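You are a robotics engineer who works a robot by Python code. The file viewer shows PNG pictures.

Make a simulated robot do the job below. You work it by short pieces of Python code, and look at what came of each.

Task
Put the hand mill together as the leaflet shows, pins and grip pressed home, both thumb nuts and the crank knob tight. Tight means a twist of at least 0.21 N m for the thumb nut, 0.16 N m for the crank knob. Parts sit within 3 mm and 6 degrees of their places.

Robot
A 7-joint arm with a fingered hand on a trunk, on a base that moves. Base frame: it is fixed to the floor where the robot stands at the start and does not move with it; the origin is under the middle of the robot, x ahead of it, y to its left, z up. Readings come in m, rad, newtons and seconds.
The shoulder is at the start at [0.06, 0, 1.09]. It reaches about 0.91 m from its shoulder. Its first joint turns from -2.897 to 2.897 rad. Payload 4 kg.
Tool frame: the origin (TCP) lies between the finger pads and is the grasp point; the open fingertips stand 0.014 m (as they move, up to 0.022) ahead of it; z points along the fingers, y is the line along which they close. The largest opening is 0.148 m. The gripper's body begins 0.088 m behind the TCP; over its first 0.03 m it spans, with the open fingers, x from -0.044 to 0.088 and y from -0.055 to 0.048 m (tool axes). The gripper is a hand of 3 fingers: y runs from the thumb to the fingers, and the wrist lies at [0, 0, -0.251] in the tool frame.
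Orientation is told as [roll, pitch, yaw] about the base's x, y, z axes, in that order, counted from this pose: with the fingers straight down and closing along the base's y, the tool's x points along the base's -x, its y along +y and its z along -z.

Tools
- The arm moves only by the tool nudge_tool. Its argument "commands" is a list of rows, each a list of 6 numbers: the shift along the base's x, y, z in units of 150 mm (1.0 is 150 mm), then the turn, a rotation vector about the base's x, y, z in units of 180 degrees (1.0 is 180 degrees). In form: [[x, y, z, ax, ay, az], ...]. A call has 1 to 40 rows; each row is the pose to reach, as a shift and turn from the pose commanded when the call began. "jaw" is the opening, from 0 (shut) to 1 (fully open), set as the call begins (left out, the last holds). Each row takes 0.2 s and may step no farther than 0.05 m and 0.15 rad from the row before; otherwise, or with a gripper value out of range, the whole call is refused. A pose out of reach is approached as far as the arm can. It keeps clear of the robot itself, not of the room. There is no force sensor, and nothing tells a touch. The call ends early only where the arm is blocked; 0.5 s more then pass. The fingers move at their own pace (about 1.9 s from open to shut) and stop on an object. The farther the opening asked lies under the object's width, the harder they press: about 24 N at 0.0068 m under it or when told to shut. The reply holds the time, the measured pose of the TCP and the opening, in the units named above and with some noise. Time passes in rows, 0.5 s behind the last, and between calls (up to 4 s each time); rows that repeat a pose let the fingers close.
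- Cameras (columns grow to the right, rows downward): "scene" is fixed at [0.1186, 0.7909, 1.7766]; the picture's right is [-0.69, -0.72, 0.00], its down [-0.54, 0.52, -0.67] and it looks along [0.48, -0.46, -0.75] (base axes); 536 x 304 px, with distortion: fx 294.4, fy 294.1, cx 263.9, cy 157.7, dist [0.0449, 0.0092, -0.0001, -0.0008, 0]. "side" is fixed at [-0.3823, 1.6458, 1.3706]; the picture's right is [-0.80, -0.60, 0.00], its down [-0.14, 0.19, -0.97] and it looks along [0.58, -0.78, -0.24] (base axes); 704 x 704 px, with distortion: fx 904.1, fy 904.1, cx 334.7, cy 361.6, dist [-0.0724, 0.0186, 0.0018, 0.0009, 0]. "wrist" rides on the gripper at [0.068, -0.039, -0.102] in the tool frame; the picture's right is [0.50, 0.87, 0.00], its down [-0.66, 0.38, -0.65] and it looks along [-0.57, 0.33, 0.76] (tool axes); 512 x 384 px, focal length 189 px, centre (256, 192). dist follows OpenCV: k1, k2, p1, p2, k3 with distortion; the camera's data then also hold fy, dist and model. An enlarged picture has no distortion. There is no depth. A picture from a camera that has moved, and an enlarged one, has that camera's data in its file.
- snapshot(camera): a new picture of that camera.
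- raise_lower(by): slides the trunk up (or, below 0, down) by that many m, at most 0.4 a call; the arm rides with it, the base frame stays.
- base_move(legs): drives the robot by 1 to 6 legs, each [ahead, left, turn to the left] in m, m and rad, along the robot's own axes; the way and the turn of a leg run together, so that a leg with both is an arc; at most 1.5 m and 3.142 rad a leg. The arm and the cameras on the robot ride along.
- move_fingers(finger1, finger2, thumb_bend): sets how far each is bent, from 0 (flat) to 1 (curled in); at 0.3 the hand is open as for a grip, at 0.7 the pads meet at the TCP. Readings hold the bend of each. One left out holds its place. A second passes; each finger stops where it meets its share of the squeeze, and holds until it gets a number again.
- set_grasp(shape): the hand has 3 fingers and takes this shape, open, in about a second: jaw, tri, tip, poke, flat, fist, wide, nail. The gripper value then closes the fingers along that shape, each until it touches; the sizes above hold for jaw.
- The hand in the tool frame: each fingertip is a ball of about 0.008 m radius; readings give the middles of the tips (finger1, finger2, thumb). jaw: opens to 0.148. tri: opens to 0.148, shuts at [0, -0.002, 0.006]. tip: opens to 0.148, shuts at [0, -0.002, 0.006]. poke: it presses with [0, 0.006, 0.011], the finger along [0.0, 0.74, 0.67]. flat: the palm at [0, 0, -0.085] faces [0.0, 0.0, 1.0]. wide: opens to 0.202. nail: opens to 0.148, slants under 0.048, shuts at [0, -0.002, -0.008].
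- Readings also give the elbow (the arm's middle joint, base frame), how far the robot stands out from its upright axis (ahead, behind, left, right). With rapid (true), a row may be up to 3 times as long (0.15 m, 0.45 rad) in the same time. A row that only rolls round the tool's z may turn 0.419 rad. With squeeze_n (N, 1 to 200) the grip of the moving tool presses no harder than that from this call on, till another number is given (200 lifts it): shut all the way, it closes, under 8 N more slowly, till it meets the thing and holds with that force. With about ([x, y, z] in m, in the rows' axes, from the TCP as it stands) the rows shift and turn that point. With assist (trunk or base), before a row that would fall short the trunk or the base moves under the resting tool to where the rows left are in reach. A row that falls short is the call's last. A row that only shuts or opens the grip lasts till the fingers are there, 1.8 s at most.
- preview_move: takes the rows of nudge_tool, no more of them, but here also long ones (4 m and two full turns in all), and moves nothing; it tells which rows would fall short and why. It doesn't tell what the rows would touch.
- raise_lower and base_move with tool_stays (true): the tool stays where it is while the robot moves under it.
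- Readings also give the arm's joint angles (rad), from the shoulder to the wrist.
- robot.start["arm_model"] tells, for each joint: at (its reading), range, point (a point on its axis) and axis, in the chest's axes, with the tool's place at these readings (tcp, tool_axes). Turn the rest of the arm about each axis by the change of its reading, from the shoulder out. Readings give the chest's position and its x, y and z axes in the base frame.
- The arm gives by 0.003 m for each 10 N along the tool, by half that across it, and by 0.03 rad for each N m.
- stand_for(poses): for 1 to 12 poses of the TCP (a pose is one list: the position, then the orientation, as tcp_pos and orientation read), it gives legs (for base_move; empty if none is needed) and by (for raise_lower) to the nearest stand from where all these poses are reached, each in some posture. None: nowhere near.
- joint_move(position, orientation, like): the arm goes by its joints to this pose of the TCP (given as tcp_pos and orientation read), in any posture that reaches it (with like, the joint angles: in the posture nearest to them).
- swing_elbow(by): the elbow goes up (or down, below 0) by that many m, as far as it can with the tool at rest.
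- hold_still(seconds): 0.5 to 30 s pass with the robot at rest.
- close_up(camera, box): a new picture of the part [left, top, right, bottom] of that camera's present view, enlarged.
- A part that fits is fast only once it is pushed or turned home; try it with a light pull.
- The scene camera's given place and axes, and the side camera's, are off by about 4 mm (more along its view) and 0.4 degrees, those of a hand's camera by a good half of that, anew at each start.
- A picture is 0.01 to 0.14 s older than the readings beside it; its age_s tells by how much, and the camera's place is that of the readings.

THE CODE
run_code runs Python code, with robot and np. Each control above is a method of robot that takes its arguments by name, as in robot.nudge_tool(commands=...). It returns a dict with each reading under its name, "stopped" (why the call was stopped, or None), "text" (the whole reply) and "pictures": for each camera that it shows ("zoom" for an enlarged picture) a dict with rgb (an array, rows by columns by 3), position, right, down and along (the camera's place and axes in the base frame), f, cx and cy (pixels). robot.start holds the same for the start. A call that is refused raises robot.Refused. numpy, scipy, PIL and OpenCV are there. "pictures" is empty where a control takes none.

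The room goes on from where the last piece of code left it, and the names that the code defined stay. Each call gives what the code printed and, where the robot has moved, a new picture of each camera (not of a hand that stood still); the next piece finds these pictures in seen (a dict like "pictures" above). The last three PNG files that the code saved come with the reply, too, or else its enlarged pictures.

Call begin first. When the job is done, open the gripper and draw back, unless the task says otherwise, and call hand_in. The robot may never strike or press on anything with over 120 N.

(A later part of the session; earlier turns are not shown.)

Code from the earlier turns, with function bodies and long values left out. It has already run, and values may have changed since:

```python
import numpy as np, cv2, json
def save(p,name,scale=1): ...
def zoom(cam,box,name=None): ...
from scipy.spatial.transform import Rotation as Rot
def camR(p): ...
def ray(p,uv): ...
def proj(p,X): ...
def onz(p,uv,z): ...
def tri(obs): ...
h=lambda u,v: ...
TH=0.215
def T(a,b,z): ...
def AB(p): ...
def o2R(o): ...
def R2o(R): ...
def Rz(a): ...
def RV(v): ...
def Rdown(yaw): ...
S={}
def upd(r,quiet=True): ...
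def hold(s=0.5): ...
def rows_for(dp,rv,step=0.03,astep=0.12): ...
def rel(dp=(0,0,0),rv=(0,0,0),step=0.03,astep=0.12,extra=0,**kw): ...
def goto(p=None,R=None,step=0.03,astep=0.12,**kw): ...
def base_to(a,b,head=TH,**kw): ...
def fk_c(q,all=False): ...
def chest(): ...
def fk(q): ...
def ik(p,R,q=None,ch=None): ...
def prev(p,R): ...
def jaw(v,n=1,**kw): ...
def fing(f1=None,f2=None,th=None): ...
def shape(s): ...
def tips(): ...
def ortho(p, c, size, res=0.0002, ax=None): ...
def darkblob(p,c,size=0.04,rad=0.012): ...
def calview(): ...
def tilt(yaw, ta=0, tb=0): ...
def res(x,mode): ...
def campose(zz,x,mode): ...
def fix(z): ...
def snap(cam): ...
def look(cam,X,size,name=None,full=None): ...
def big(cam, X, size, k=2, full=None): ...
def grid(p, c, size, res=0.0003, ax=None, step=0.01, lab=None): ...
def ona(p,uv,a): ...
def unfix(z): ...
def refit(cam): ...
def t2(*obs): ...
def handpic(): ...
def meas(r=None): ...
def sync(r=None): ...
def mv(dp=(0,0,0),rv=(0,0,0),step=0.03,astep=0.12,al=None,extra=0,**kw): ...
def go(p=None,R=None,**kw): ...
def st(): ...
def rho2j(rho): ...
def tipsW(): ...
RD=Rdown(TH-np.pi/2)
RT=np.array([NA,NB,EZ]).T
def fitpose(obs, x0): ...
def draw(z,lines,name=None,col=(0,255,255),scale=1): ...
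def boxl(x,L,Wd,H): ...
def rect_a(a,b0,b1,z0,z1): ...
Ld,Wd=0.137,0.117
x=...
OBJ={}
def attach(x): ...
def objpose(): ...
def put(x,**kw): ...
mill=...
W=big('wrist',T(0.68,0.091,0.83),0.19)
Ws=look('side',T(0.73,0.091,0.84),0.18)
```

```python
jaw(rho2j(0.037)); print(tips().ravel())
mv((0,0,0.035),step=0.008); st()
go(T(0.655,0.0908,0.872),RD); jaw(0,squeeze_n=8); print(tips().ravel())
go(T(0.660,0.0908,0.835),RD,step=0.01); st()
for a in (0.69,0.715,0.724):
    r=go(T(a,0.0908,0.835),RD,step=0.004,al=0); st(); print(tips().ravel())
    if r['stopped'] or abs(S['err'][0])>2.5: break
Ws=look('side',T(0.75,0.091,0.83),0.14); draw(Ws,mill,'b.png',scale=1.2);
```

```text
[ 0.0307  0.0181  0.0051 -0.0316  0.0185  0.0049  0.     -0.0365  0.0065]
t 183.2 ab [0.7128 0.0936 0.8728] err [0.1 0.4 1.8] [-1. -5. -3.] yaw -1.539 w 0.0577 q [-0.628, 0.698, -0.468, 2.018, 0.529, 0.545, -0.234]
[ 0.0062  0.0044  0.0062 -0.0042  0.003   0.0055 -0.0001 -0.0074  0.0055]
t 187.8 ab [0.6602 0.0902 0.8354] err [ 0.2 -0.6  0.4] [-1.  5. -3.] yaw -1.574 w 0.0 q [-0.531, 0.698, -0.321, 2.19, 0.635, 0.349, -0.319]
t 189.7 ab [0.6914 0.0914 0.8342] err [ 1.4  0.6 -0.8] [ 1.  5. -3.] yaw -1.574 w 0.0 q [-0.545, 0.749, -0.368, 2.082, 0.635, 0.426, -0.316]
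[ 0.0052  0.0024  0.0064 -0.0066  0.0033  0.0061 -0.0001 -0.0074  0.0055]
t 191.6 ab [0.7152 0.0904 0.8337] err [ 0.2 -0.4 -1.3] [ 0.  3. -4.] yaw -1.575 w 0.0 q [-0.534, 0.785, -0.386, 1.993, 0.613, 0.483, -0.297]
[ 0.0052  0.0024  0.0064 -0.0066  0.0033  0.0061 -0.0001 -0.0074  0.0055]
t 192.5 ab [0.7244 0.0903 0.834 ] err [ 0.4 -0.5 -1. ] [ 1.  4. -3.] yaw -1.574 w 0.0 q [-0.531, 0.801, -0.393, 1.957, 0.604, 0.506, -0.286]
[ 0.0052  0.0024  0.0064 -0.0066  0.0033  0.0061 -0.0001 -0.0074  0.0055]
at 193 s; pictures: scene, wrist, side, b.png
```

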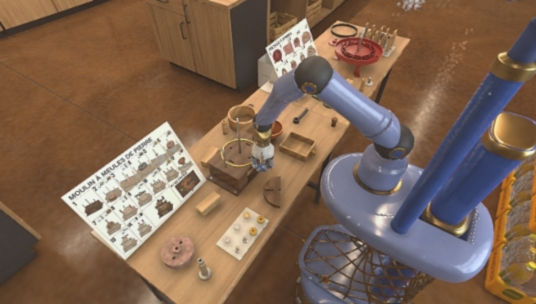

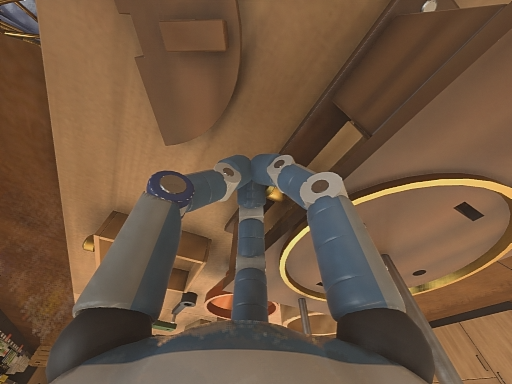

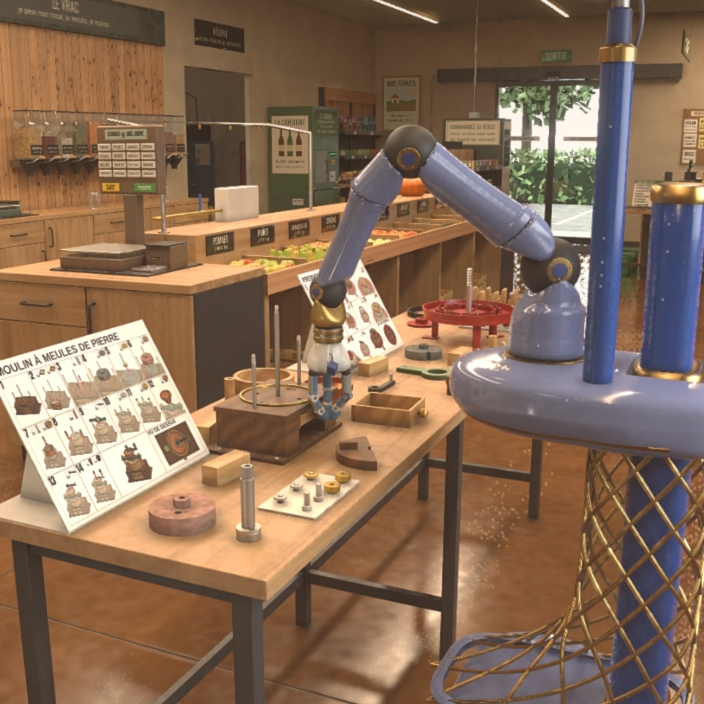

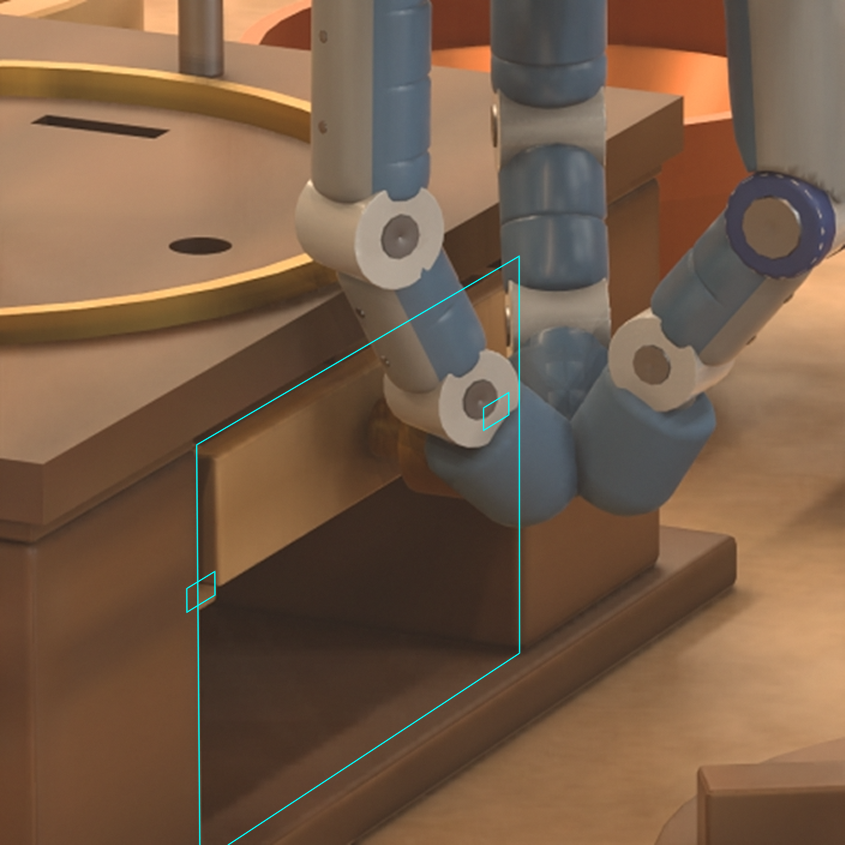

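```python
ims=[]
for a in (0.726,0.728,0.730,0.732):
    r=go(T(a,0.0908,0.835),RD,step=0.002,al=0); st(); print(tips().ravel())
    z=look('side',T(0.76,0.13,0.825),0.06); ims.append(cv2.resize(draw(z,mill),(352,352)))
    if r['stopped'] or abs(S['err'][0])>2.5: break
save(np.hstack(ims),'a.png')
```

```text
t 193.2 ab [0.7257 0.0905 0.8341] err [-0.3 -0.3 -0.9] [ 0.  3. -4.] yaw -1.575 w 0.0 q [-0.529, 0.805, -0.393, 1.953, 0.604, 0.506, -0.288]
[ 0.0052  0.0024  0.0064 -0.0066  0.0033  0.0061 -0.0001 -0.0074  0.0055]
t 193.7 ab [0.7272 0.0901 0.8347] err [-0.8 -0.7 -0.3] [-1.  5. -3.] yaw -1.574 w 0.0 q [-0.529, 0.808, -0.393, 1.944, 0.602, 0.513, -0.284]
[ 0.0052  0.0024  0.0064 -0.0066  0.0033  0.0061 -0.0001 -0.0074  0.0055]
t 194.4 ab [0.7306 0.0906 0.8339] err [ 0.6 -0.2 -1.1] [ 0.  4. -4.] yaw -1.574 w 0.0 q [-0.529, 0.812, -0.394, 1.936, 0.6, 0.517, -0.281]
[ 0.0052  0.0024  0.0064 -0.0066  0.0033  0.0061 -0.0001 -0.0074  0.0055]
t 195.0 ab [0.7324 0.0908 0.8347] err [ 0.4  0.  -0.3] [-0.  3. -4.] yaw -1.575 w 0.0 q [-0.529, 0.815, -0.396, 1.927, 0.599, 0.522, -0.279]
[ 0.0052  0.0024  0.0064 -0.0066  0.0033  0.0061 -0.0001 -0.0074  0.0055]
at 195 s; pictures: scene, wrist, side, a.png
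```

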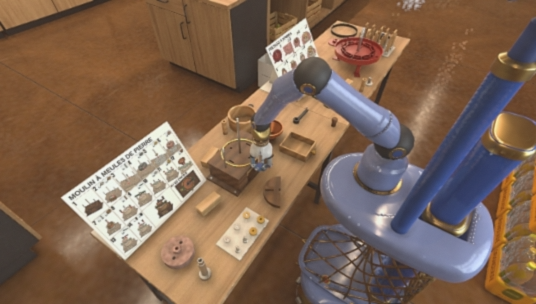

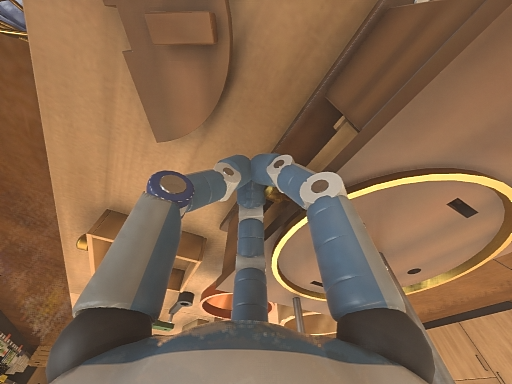

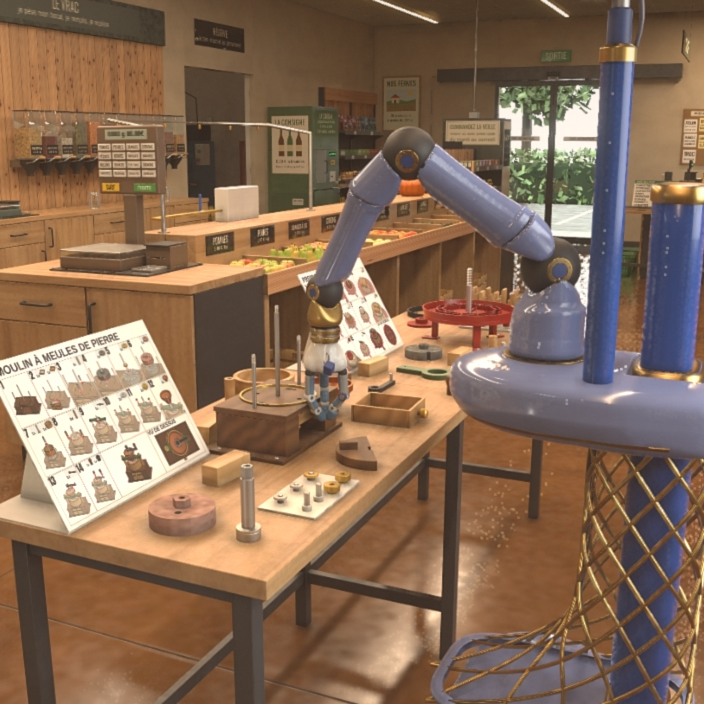

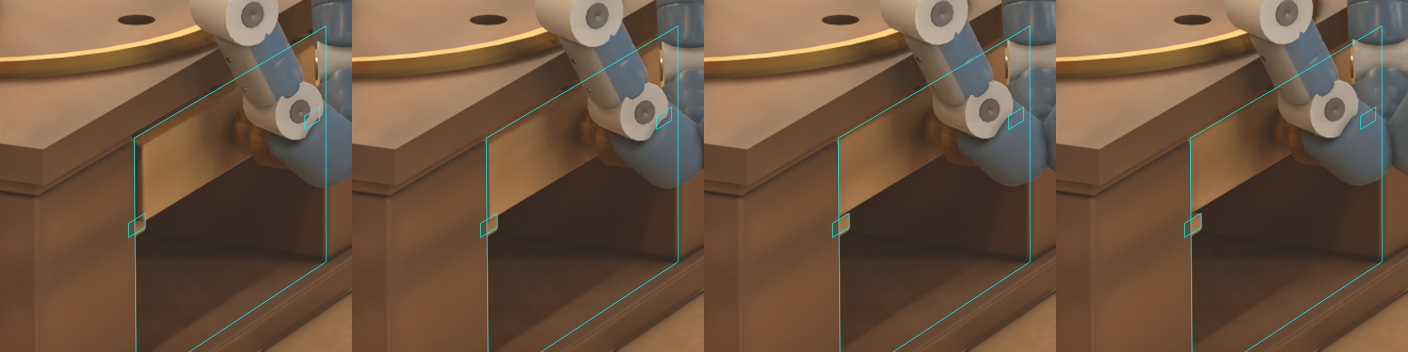

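```python
zl=zoom('side',[150,425,205,480]); save(zl,'a.png')
```

```text
at 195 s; pictures: a.png
```

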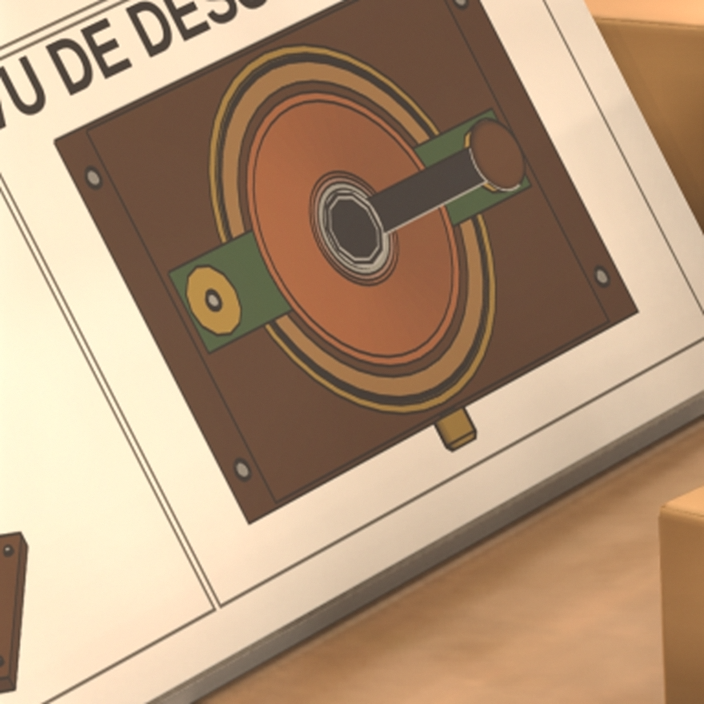

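```python
zl=zoom('side',[148,420,208,480]); 
# map corners from the earlier zoom
z0=zoom('side',[150,425,205,480])
def remapuv(za,zb,uv): return ((uv[0]-za['cx'])/za['f']*zb['f']+zb['cx'],(uv[1]-za['cy'])/za['f']*zb['f']+zb['cy'])
z1=zoom('side',[105,410,210,500])
src=np.float32([remapuv(z0,zl,(55,142)),remapuv(z1,zl,(540,124)),remapuv(z0,zl,(638,312)),remapuv(z0,zl,(249,524))])
k=3.0; dst=np.float32([(0,0),(282,0),(282,167),(0,167)])*k+30
Hh=cv2.getPerspectiveTransform(src,np.float32(dst)); im=cv2.warpPerspective(np.asarray(zl['rgb']).astype(np.uint8),Hh,(910,620),flags=cv2.INTER_CUBIC)
print((cv2.perspectiveTransform(np.float32([[remapuv(z0,zl,u) for u in [(452,450),(476,437),(353,227),(213,299)]]]),Hh)-30)/k)
save(im,'a.png')
```

```text
[[[132.9198 179.8677]
  [150.3118 179.9374]
  [140.9647  82.4805]
  [ 42.5031  82.5418]]]
at 195 s; pictures: a.png
```

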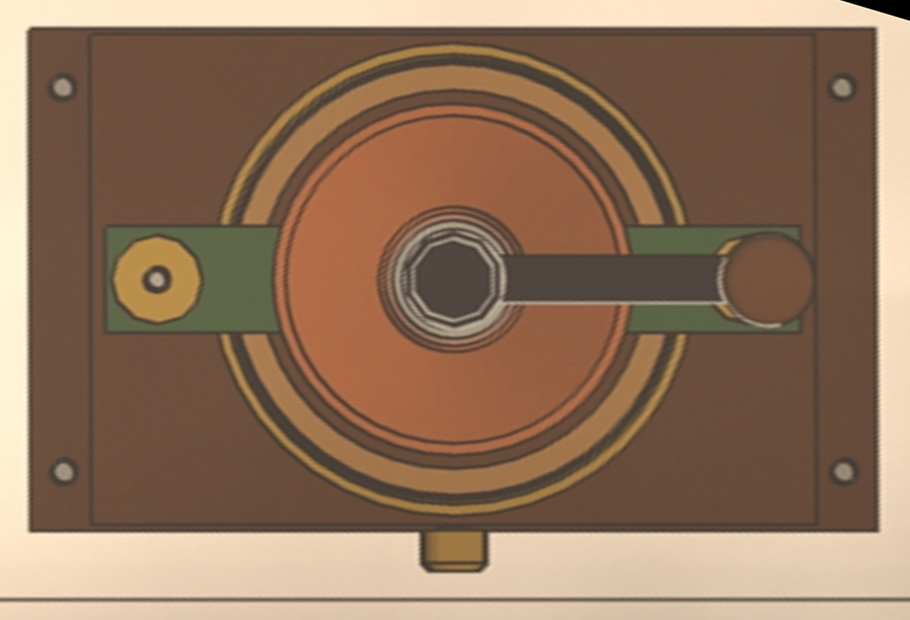

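```python
ims=[]
for a in (0.7335,0.735,0.7365):
    r=go(T(a,0.0908,0.835),RD,step=0.002,al=0); st(); print(tips().ravel())
    z=look('side',T(0.76,0.13,0.825),0.06); ims.append(cv2.resize(draw(z,mill),(352,352)))
    if r['stopped'] or abs(S['err'][0])>2.0: break
save(np.hstack(ims),'a.png')
go(T(0.70,0.0908,0.835),RD,step=0.01); go(T(0.70,0.0908,0.875),RD,step=0.02); st()
W=look('wrist',T(0.75,0.0908,0.829),0.07); save(grid(W,T(0.75,0.0908,0.829),0.06,0.00015),'b.png')
```

```text
t 195.3 ab [0.7324 0.0909 0.8347] err [-1.1  0.1 -0.3] [-0.  3. -4.] yaw -1.575 w 0.0 q [-0.529, 0.815, -0.396, 1.927, 0.599, 0.522, -0.279]
[ 0.0052  0.0024  0.0064 -0.0066  0.0033  0.0061 -0.0001 -0.0074  0.0055]
t 196.0 ab [0.733  0.0912 0.8342] err [-2.   0.4 -0.8] [ 0.  5. -3.] yaw -1.574 w 0.0 q [-0.527, 0.819, -0.396, 1.92, 0.597, 0.527, -0.278]
[ 0.0055  0.0014  0.006  -0.0055  0.0022  0.0063 -0.0001 -0.0074  0.0055]
t 196.5 ab [0.7339 0.0911 0.8344] err [-2.6  0.3 -0.6] [-0.  6. -3.] yaw -1.574 w 0.0 q [-0.527, 0.822, -0.398, 1.915, 0.595, 0.531, -0.276]
[ 0.0055  0.0014  0.006  -0.0055  0.0022  0.0063 -0.0003 -0.008   0.0061]
t 198.9 ab [0.7003 0.0916 0.8735] err [ 0.3  0.8 -1.5] [-0.  4. -4.] yaw -1.575 w 0.0 q [-0.592, 0.667, -0.438, 2.063, 0.548, 0.529, -0.241]
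at 199 s; pictures: scene, wrist, side, a.png, b.png
```

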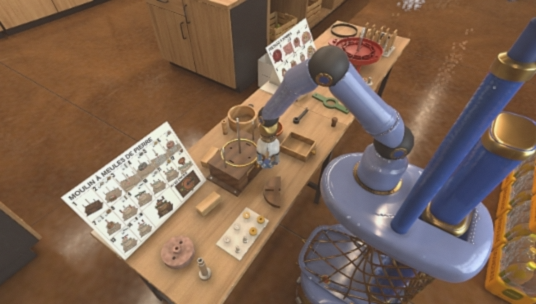

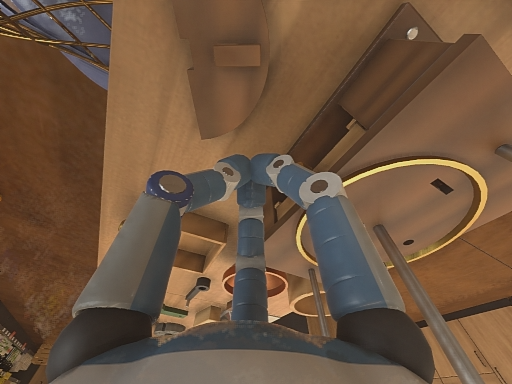

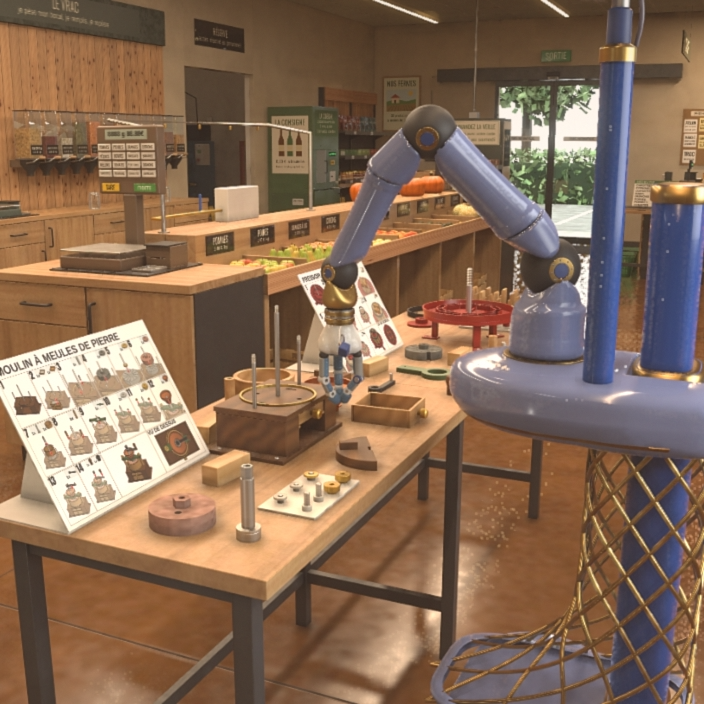

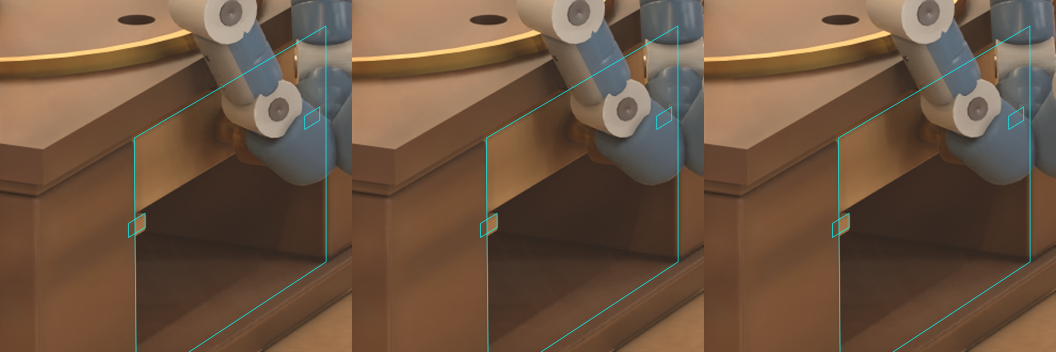

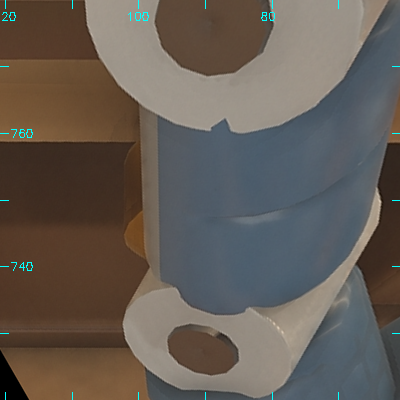

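```python
RM=Rdown(TH+0.533-np.pi/2); PM=T(0.659,0.1386,0.778)
go(T(0.659,0.1386,0.86),RM); jaw(rho2j(0.063)); 
W=look('wrist',T(0.75,0.0908,0.829),0.07); save(grid(W,T(0.75,0.0908,0.829),0.06,0.00015),'a.png')
go(PM+[0,0,0.03],RM); go(PM,RM,step=0.008); st(); print(AB(tipsW()))
look('side',T(0.64,0.12,0.79),0.2,'b.png');
```

```text
t 204.0 ab [0.659  0.139  0.7773] err [ 0.   0.4 -0.7] [-2. -4.  1.] yaw -1.037 w 0.1083 q [-0.504, 0.86, -0.143, 2.1, 0.529, 0.211, -0.639]
[[0.6576 0.2013 0.7714]
 [0.7125 0.1087 0.7718]
 [0.6054 0.1074 0.7711]]
at 204 s; pictures: scene, wrist, side, a.png, b.png
```

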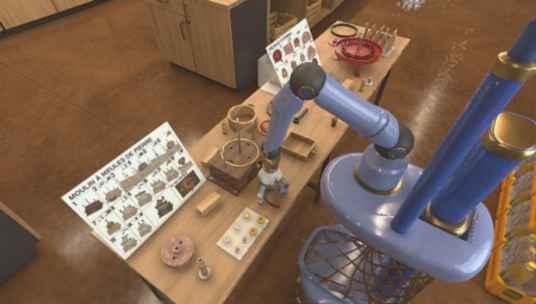

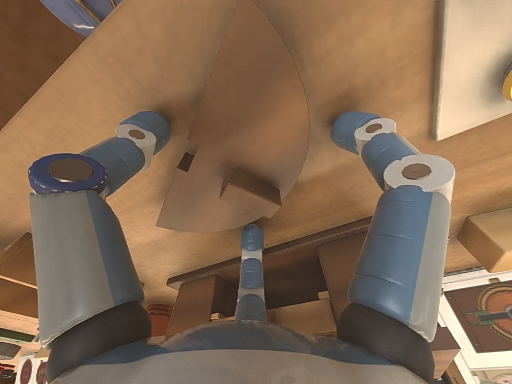

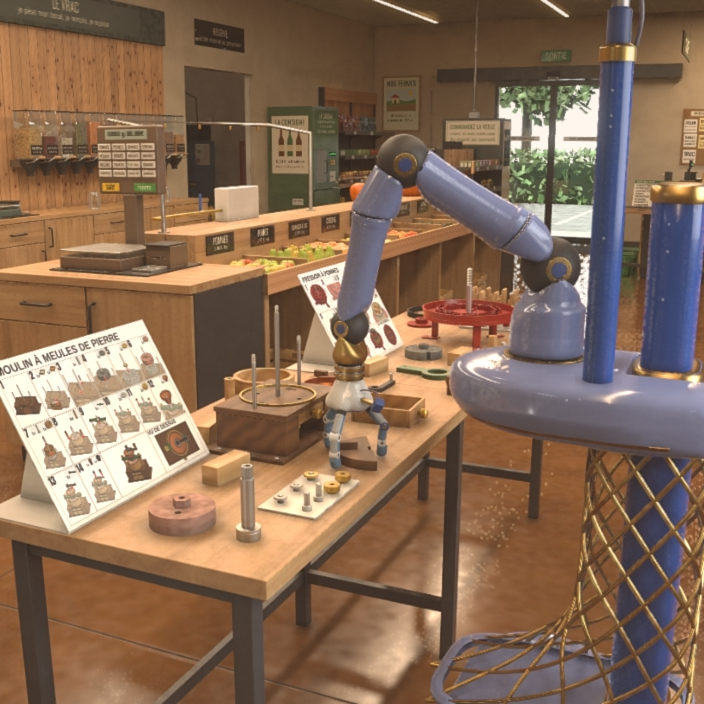

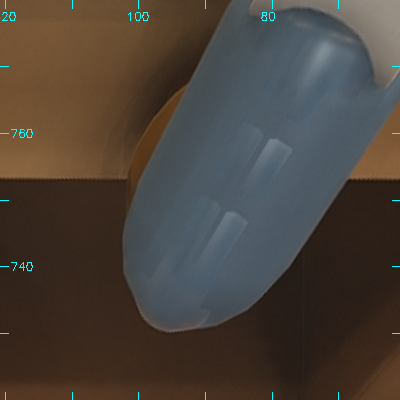

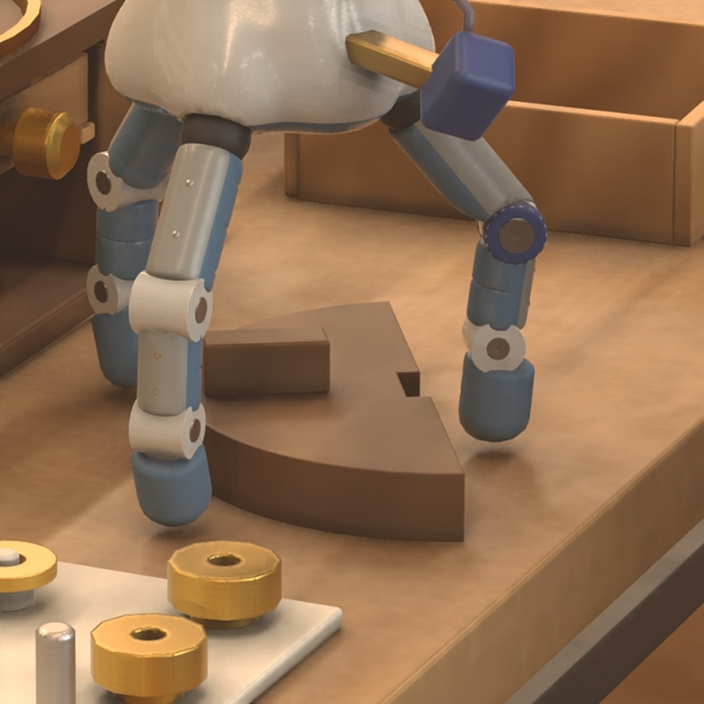

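```python
jaw(0,squeeze_n=14); hold(); print(S['grip_width'],tips().ravel(),S['bend'])
mv((0,0,0.02),step=0.005); st(); print(tips().ravel())
look('side',T(0.64,0.12,0.80),0.2,'b.png');
```

```text
0.0712 [ 0.0327  0.0205  0.0049 -0.0331  0.021   0.0051  0.0003 -0.0469  0.006 ] [0.54, 0.54, 0.49]
t 207.9 ab [0.6584 0.1381 0.7976] err [-0.6 -0.6 -0.3] [-0. -4. -2.] yaw -1.039 w 0.0723 q [-0.527, 0.803, -0.173, 2.122, 0.515, 0.25, -0.625]
[ 0.0331  0.0191  0.0052 -0.0329  0.0188  0.0051 -0.0003 -0.0493  0.0059]
at 208 s; pictures: scene, wrist, side, b.png
```

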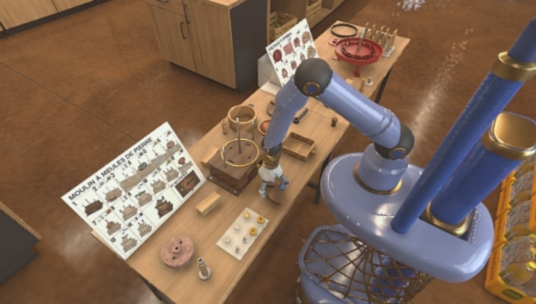

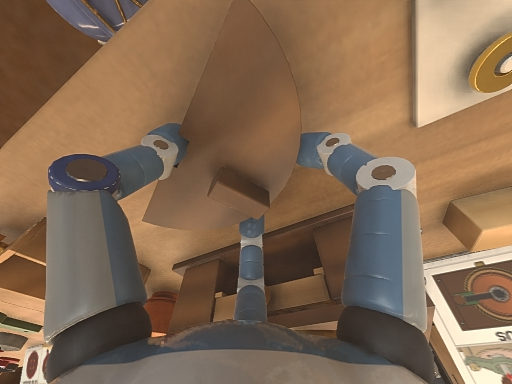

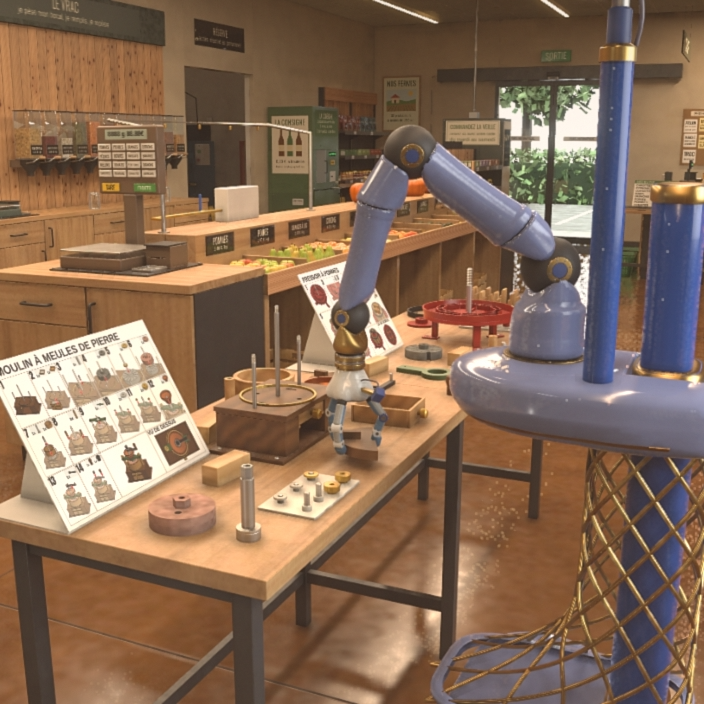

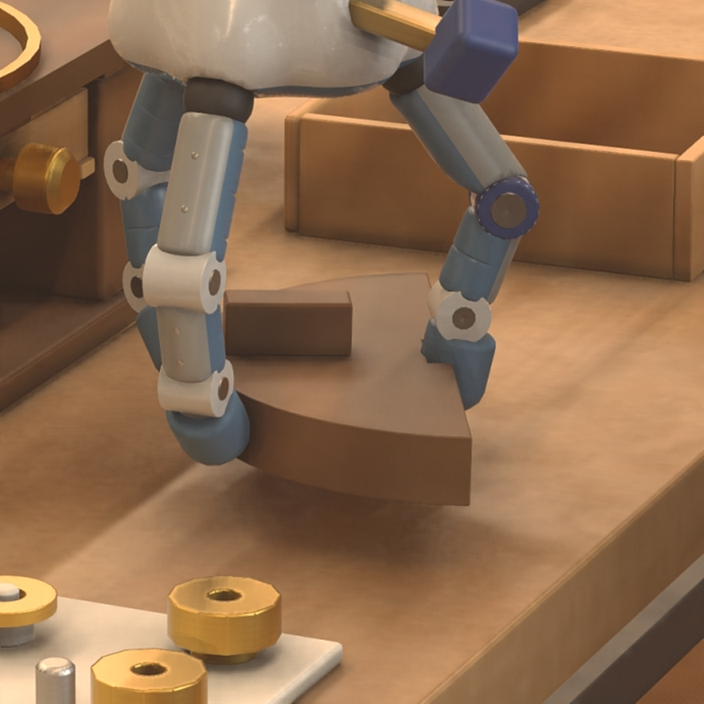

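```python
go(T(0.655,0.1386,0.85),RM,step=0.015); 
PM2=PM+T(0.03,-0.425,0)
go(T(0.66,0.1386-0.425,0.85),RM,step=0.025); go(PM2+[0,0,0.05],RM); st()
W=snap('wrist'); save(W,'a.png',1.5)
go(PM2+[0,0,0.01],RM,step=0.008); go(PM2+[0,0,-0.0005],RM,step=0.003); st()
look('side',T(0.67,-0.3,0.79),0.2,'b.png');
```

```text
t 214.1 ab [ 0.6889 -0.2857  0.8281] err [-0.1  0.7  0.1] [ 4. -2.  0.] yaw -1.037 w 0.0723 q [0.501, 0.867, -0.199, 1.751, 0.298, 0.553, -1.415]
t 216.8 ab [ 0.6892 -0.2869  0.7784] err [ 0.2 -0.5  0.9] [-2.  3.  0.] yaw -1.038 w 0.0723 q [0.52, 0.988, -0.169, 1.703, 0.307, 0.476, -1.419]
at 217 s; pictures: scene, wrist, side, a.png, b.png
```

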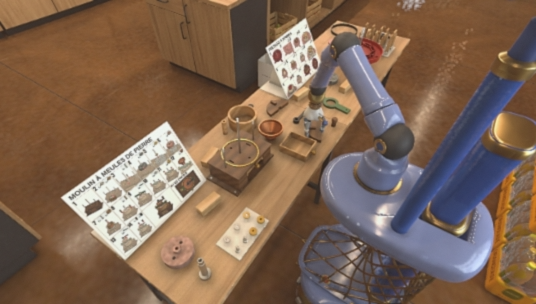

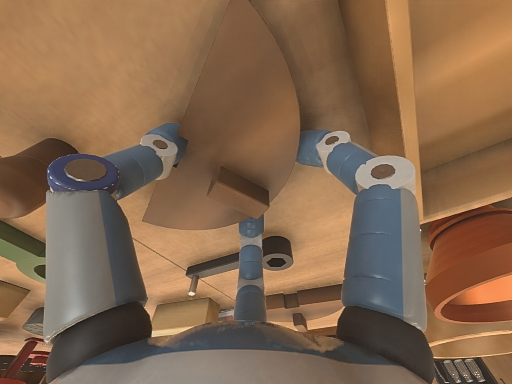

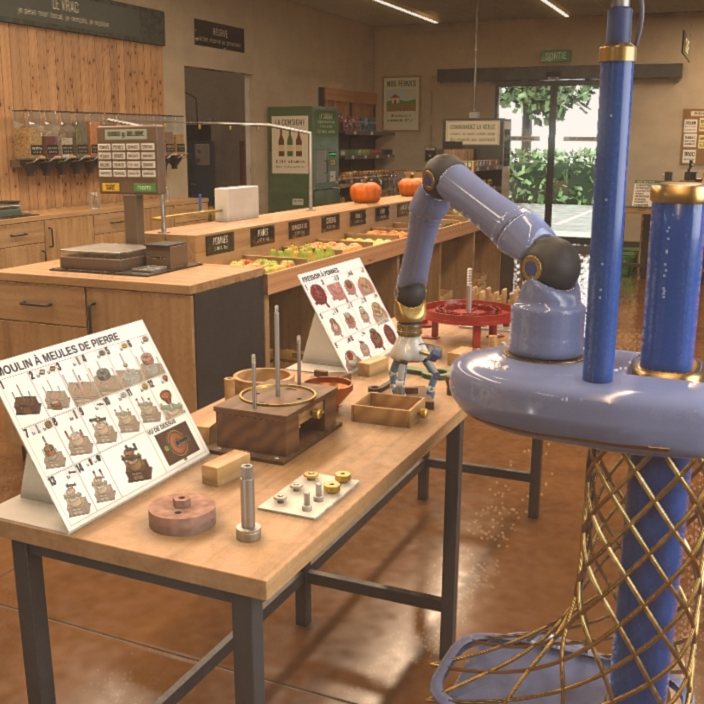

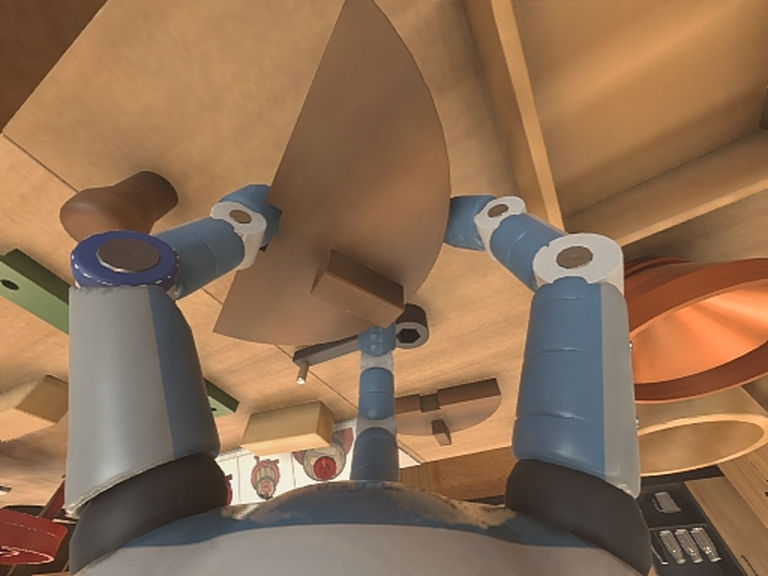

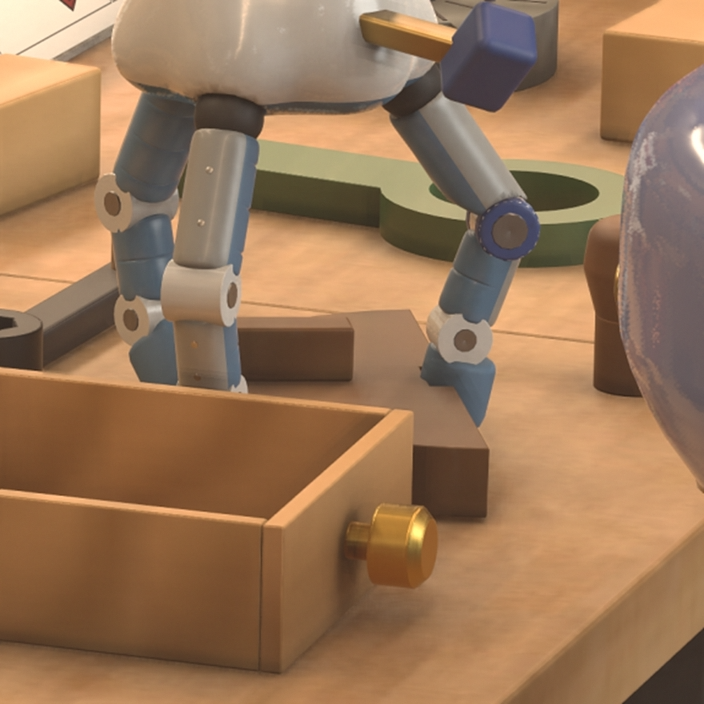

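```python
jaw(rho2j(0.055)); print(tips().ravel())
mv((0,0,0.075),step=0.012); 
RD2=Rdown(TH+0.045-np.pi/2)
jaw(rho2j(0.042))
go(T(0.6175,-0.1532,0.85),RD2); go(T(0.6175,-0.1532,0.82),RD2); st()
W=look('wrist',T(0.618,-0.153,0.781),0.1); save(grid(W,T(0.61,-0.153,0.781),0.08,0.0002),'a.png')
go(T(0.6175,-0.1532,0.80),RD2,step=0.01); go(T(0.6175,-0.1532,0.787),RD2,step=0.01); st()
look('side',T(0.63,-0.153,0.80),0.16,'b.png');
```

```text
[ 0.0474  0.0264  0.0064 -0.0469  0.0277  0.006   0.0006 -0.0568  0.0058]
t 223.4 ab [ 0.6186 -0.1556  0.8188] err [ 1.1 -2.4 -1.2] [2. 3. 1.] yaw -1.525 w 0.0671 q [0.305, 0.71, -0.182, 2.238, 0.527, 0.237, -1.002]
  large error [0.5 0.6 3.1] [ 0.3 -9.1 -1.1]
t 225.0 ab [ 0.618  -0.1526  0.7901] err [0.5 0.6 3.1] [ 0. -9. -1.] yaw -1.527 w 0.0637 q [0.379, 0.792, -0.096, 2.225, 0.545, 0.14, -1.028]
at 225 s; pictures: scene, wrist, side, a.png, b.png
```

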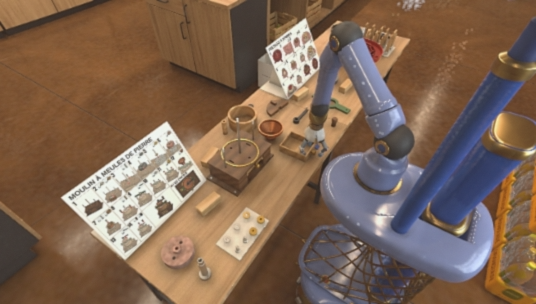

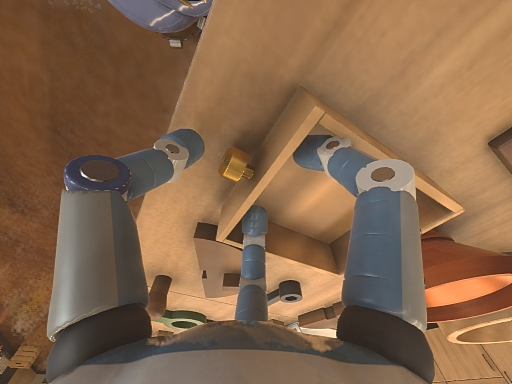

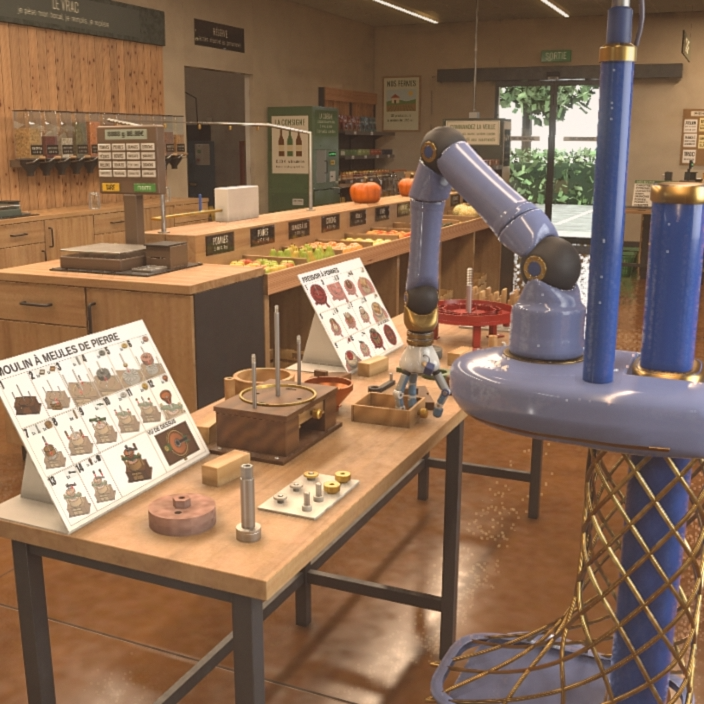

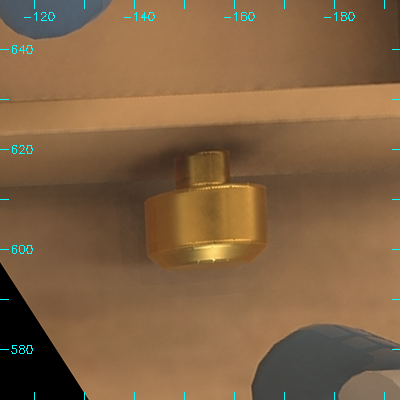

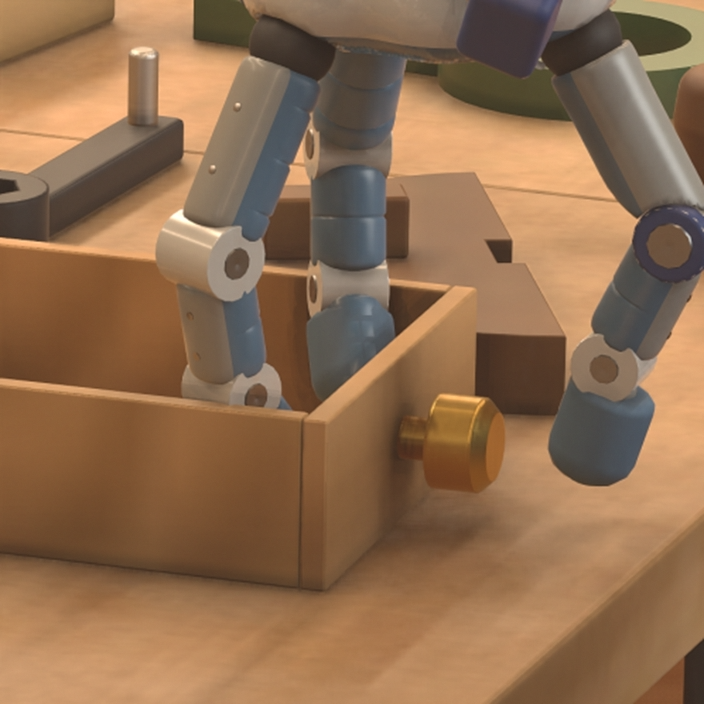

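```python
jaw(rho2j(0.034)); r=hold(); sync(r); print(AB(S['cp']),tips().ravel())
go(T(0.6178,-0.1535,0.787),RD2,step=0.01); st()
jaw(0,squeeze_n=20); hold(); print(S['grip_width'],tips().ravel(),S['bend'])
mv((0,0,0.02),step=0.005); st(); print(tips().ravel())
look('side',T(0.67,-0.153,0.81),0.2,'b.png');
```

```text
[ 0.6179 -0.1529  0.7869] [ 0.0306  0.017   0.0061 -0.0291  0.0169  0.006  -0.0005 -0.0345  0.0055]
t 226.8 ab [ 0.6179 -0.1529  0.7869] err [ 0.1  0.6 -0.1] [-0. -2.  1.] yaw -1.525 w 0.0517 q [0.37, 0.801, -0.103, 2.218, 0.545, 0.145, -1.025]
0.0317 [ 0.0076  0.0117  0.0012 -0.0085  0.0113  0.0008  0.0005 -0.0258  0.006 ] [0.69, 0.69, 0.6]
t 229.6 ab [ 0.6171 -0.1526  0.8071] err [-0.8  0.7  0.1] [1. 0. 1.] yaw -1.524 w 0.0312 q [0.318, 0.742, -0.161, 2.239, 0.581, 0.201, -1.049]
[ 0.0088  0.0099  0.0019 -0.0084  0.0094  0.0011  0.0005 -0.0274  0.0059]
at 230 s; pictures: scene, wrist, side, b.png
```

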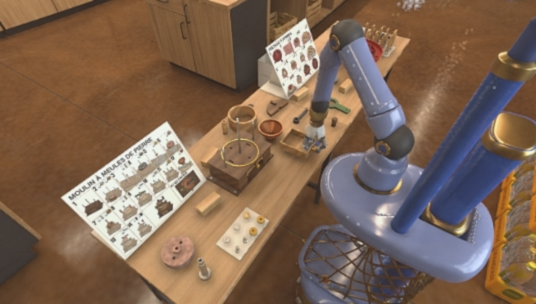

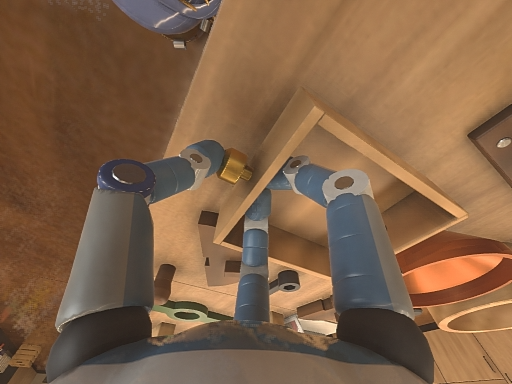

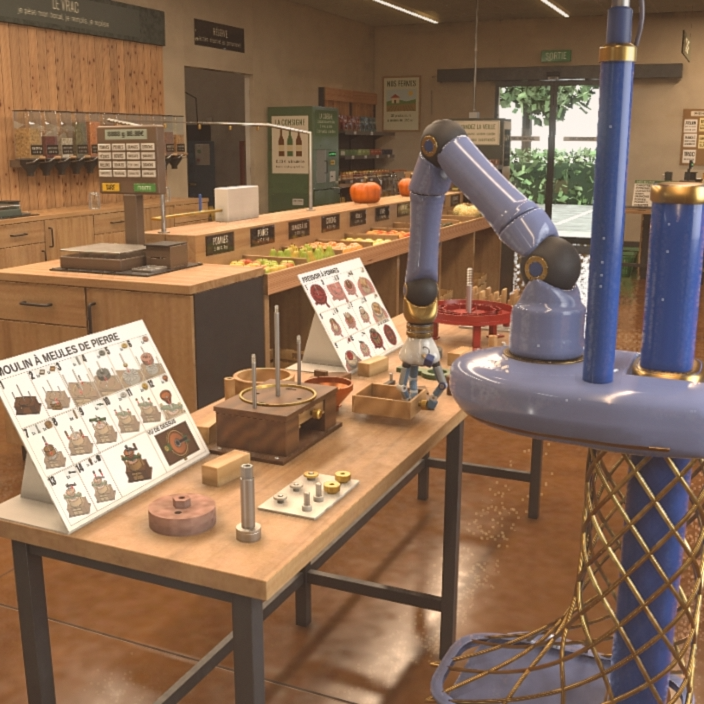

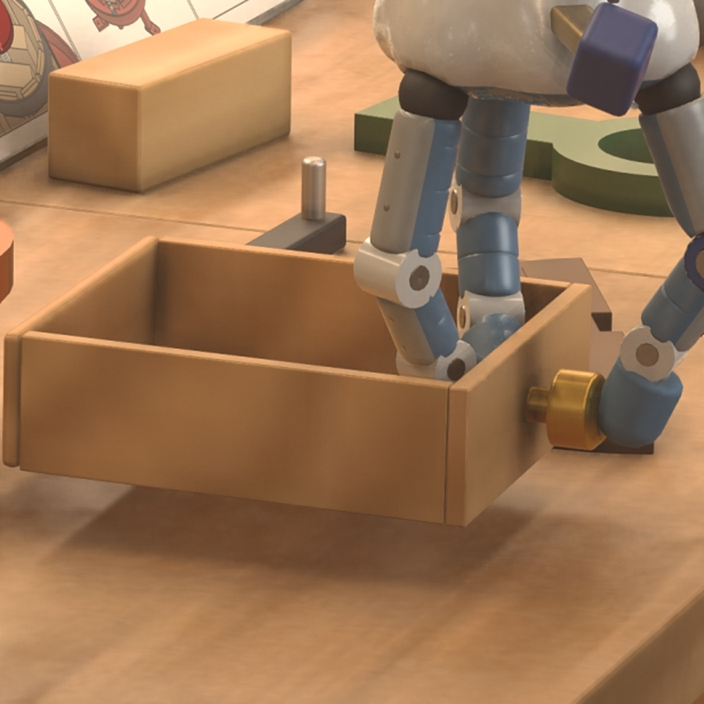

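```python
go(T(0.595,-0.1535,0.815),RD,step=0.015); go(T(0.595,0.091,0.815),RD,step=0.025); go(T(0.598,0.091,0.802),RD,step=0.01); st(); print(tips().ravel())
W=big('wrist',T(0.67,0.091,0.81),0.2); save(W,'a.png')
Ws=look('side',T(0.68,0.091,0.80),0.22,'b.png')
```

```text
t 234.1 ab [0.5983 0.0915 0.8006] err [ 0.3  0.5 -1.4] [ 2. -1. -1.] yaw -1.572 w 0.0322 q [-0.37, 0.724, -0.073, 2.374, 0.878, 0.065, -0.559]
[ 0.0088  0.0099  0.0019 -0.01    0.0105  0.0019  0.     -0.0279  0.0061]
at 234 s; pictures: scene, wrist, side, a.png, b.png
```

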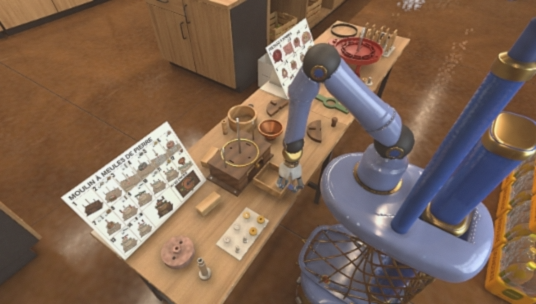

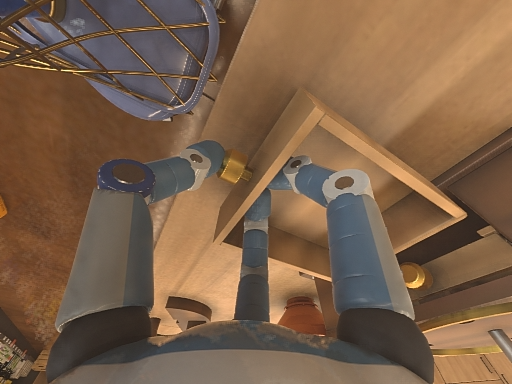

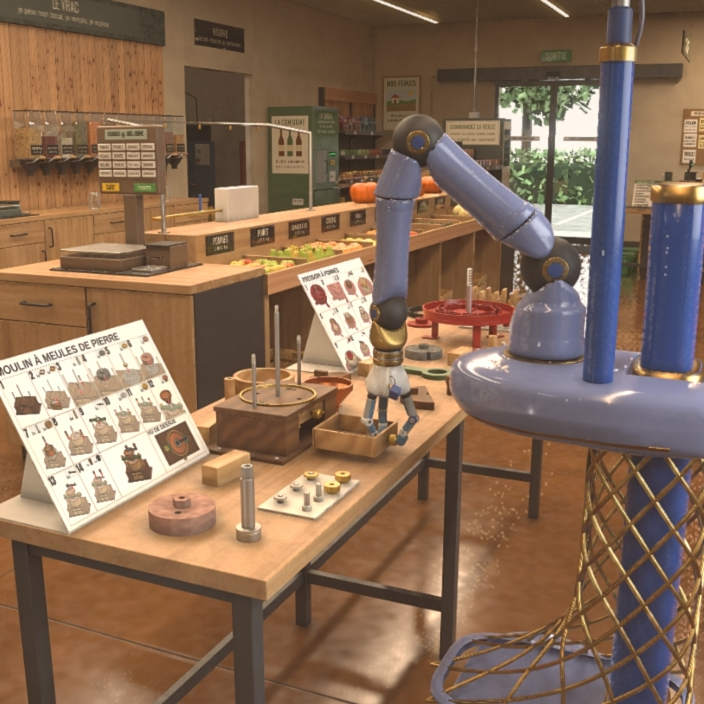

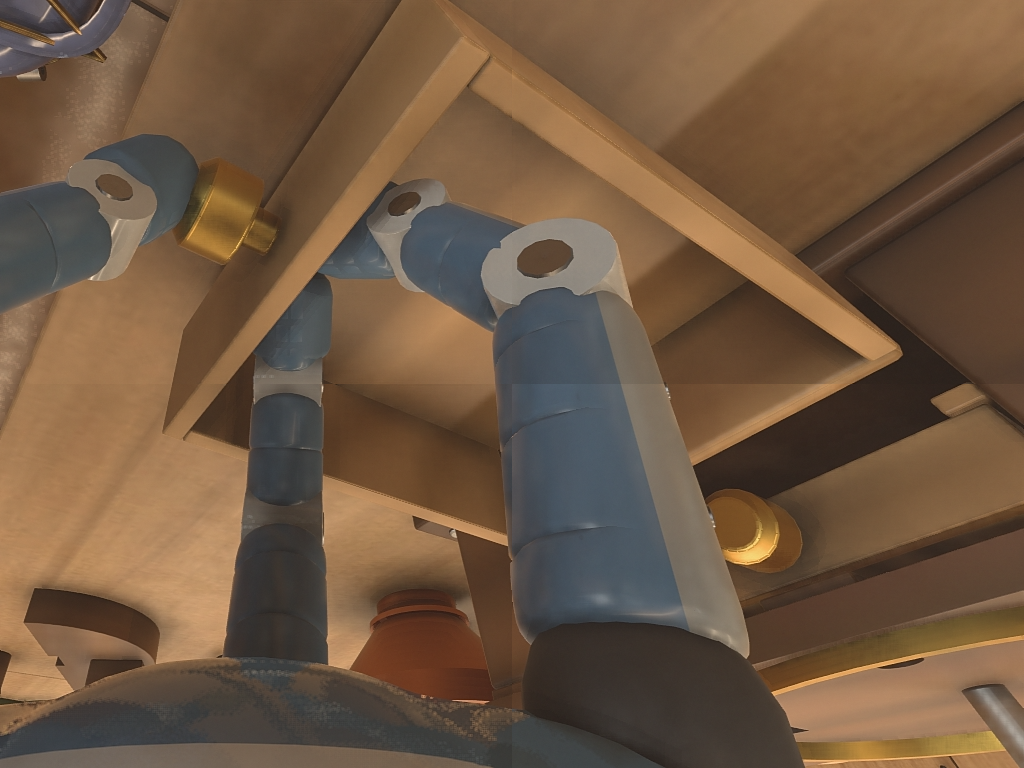

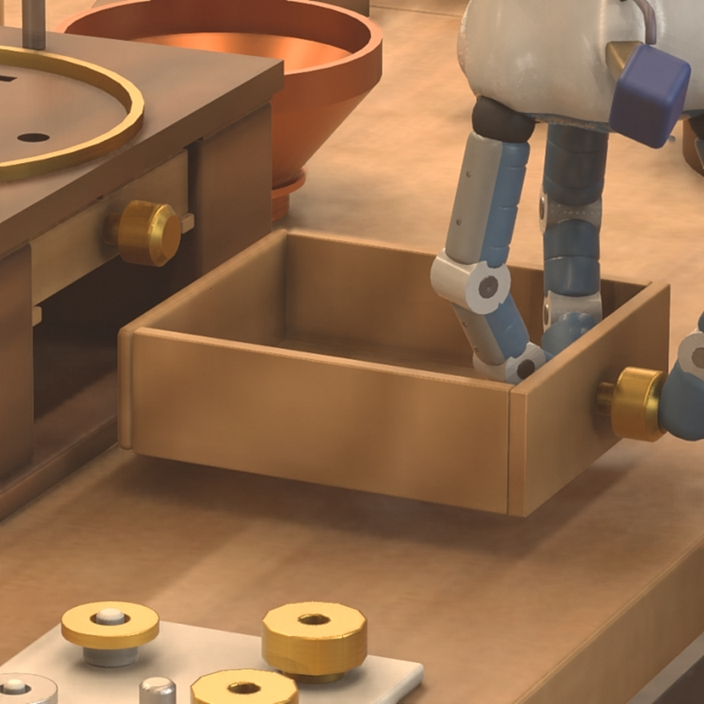

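```python
Hd=0.040
x=fitpose([(W,(903,354),(Ld,Wd/2,0)),(W,(163,432),(0,-Wd/2,0)),(W,(465,38),(0,Wd/2,0)),(Ws,(526,393),(0,Wd/2,0)),(Ws,(526,517),(0,Wd/2,-Hd)),(Ws,(117,327),(Ld,Wd/2,0)),(Ws,(118,449),(Ld,Wd/2,-Hd)),(Ws,(283,227),(Ld,-Wd/2,0)),(Ws,(670,283),(0,-Wd/2,0))],[0.6,0.09,0.82,0,0,0])
print('upper knob end',t2((W,(724,524)),(Ws,(171,236))))
attach(x)
put([0.612,0.0908,0.8122,0,0,0],step=0.005); st(); print(objpose())
Ws=look('side',T(0.69,0.091,0.80),0.21); draw(Ws,boxl(objpose(),Ld,Wd,Hd)+mill,'b.png',scale=1.5);
W=look('wrist',T(0.75,0.14,0.80),0.08); draw(W,boxl(objpose(),Ld,Wd,Hd)+mill,'a.png',scale=1.5);
```

```text
pose [0.596  0.092  0.8162] deg [-0.3  -0.15 -0.95] res [ 0.6  1.1 -2.   0.8 -0.9 -0.2 -0.5 -0.3 -1.   0.3  0.1  0.6 -0.   0.7 -0.8  0.4  0.   0.5]
upper knob end ([0.7433, 0.0902, 0.8288], 0.3)
t 235.4 ab [0.6136 0.0894 0.7983] err [-0.5 -0.7  0.8] [-3.  1.  1.] yaw -1.554 w 0.0322 q [-0.417, 0.75, -0.147, 2.32, 0.927, 0.131, -0.627]
[ 0.6118  0.0906  0.8124 -0.0008  0.0003  0.0002]
at 235 s; pictures: scene, wrist, side, b.png, a.png
```

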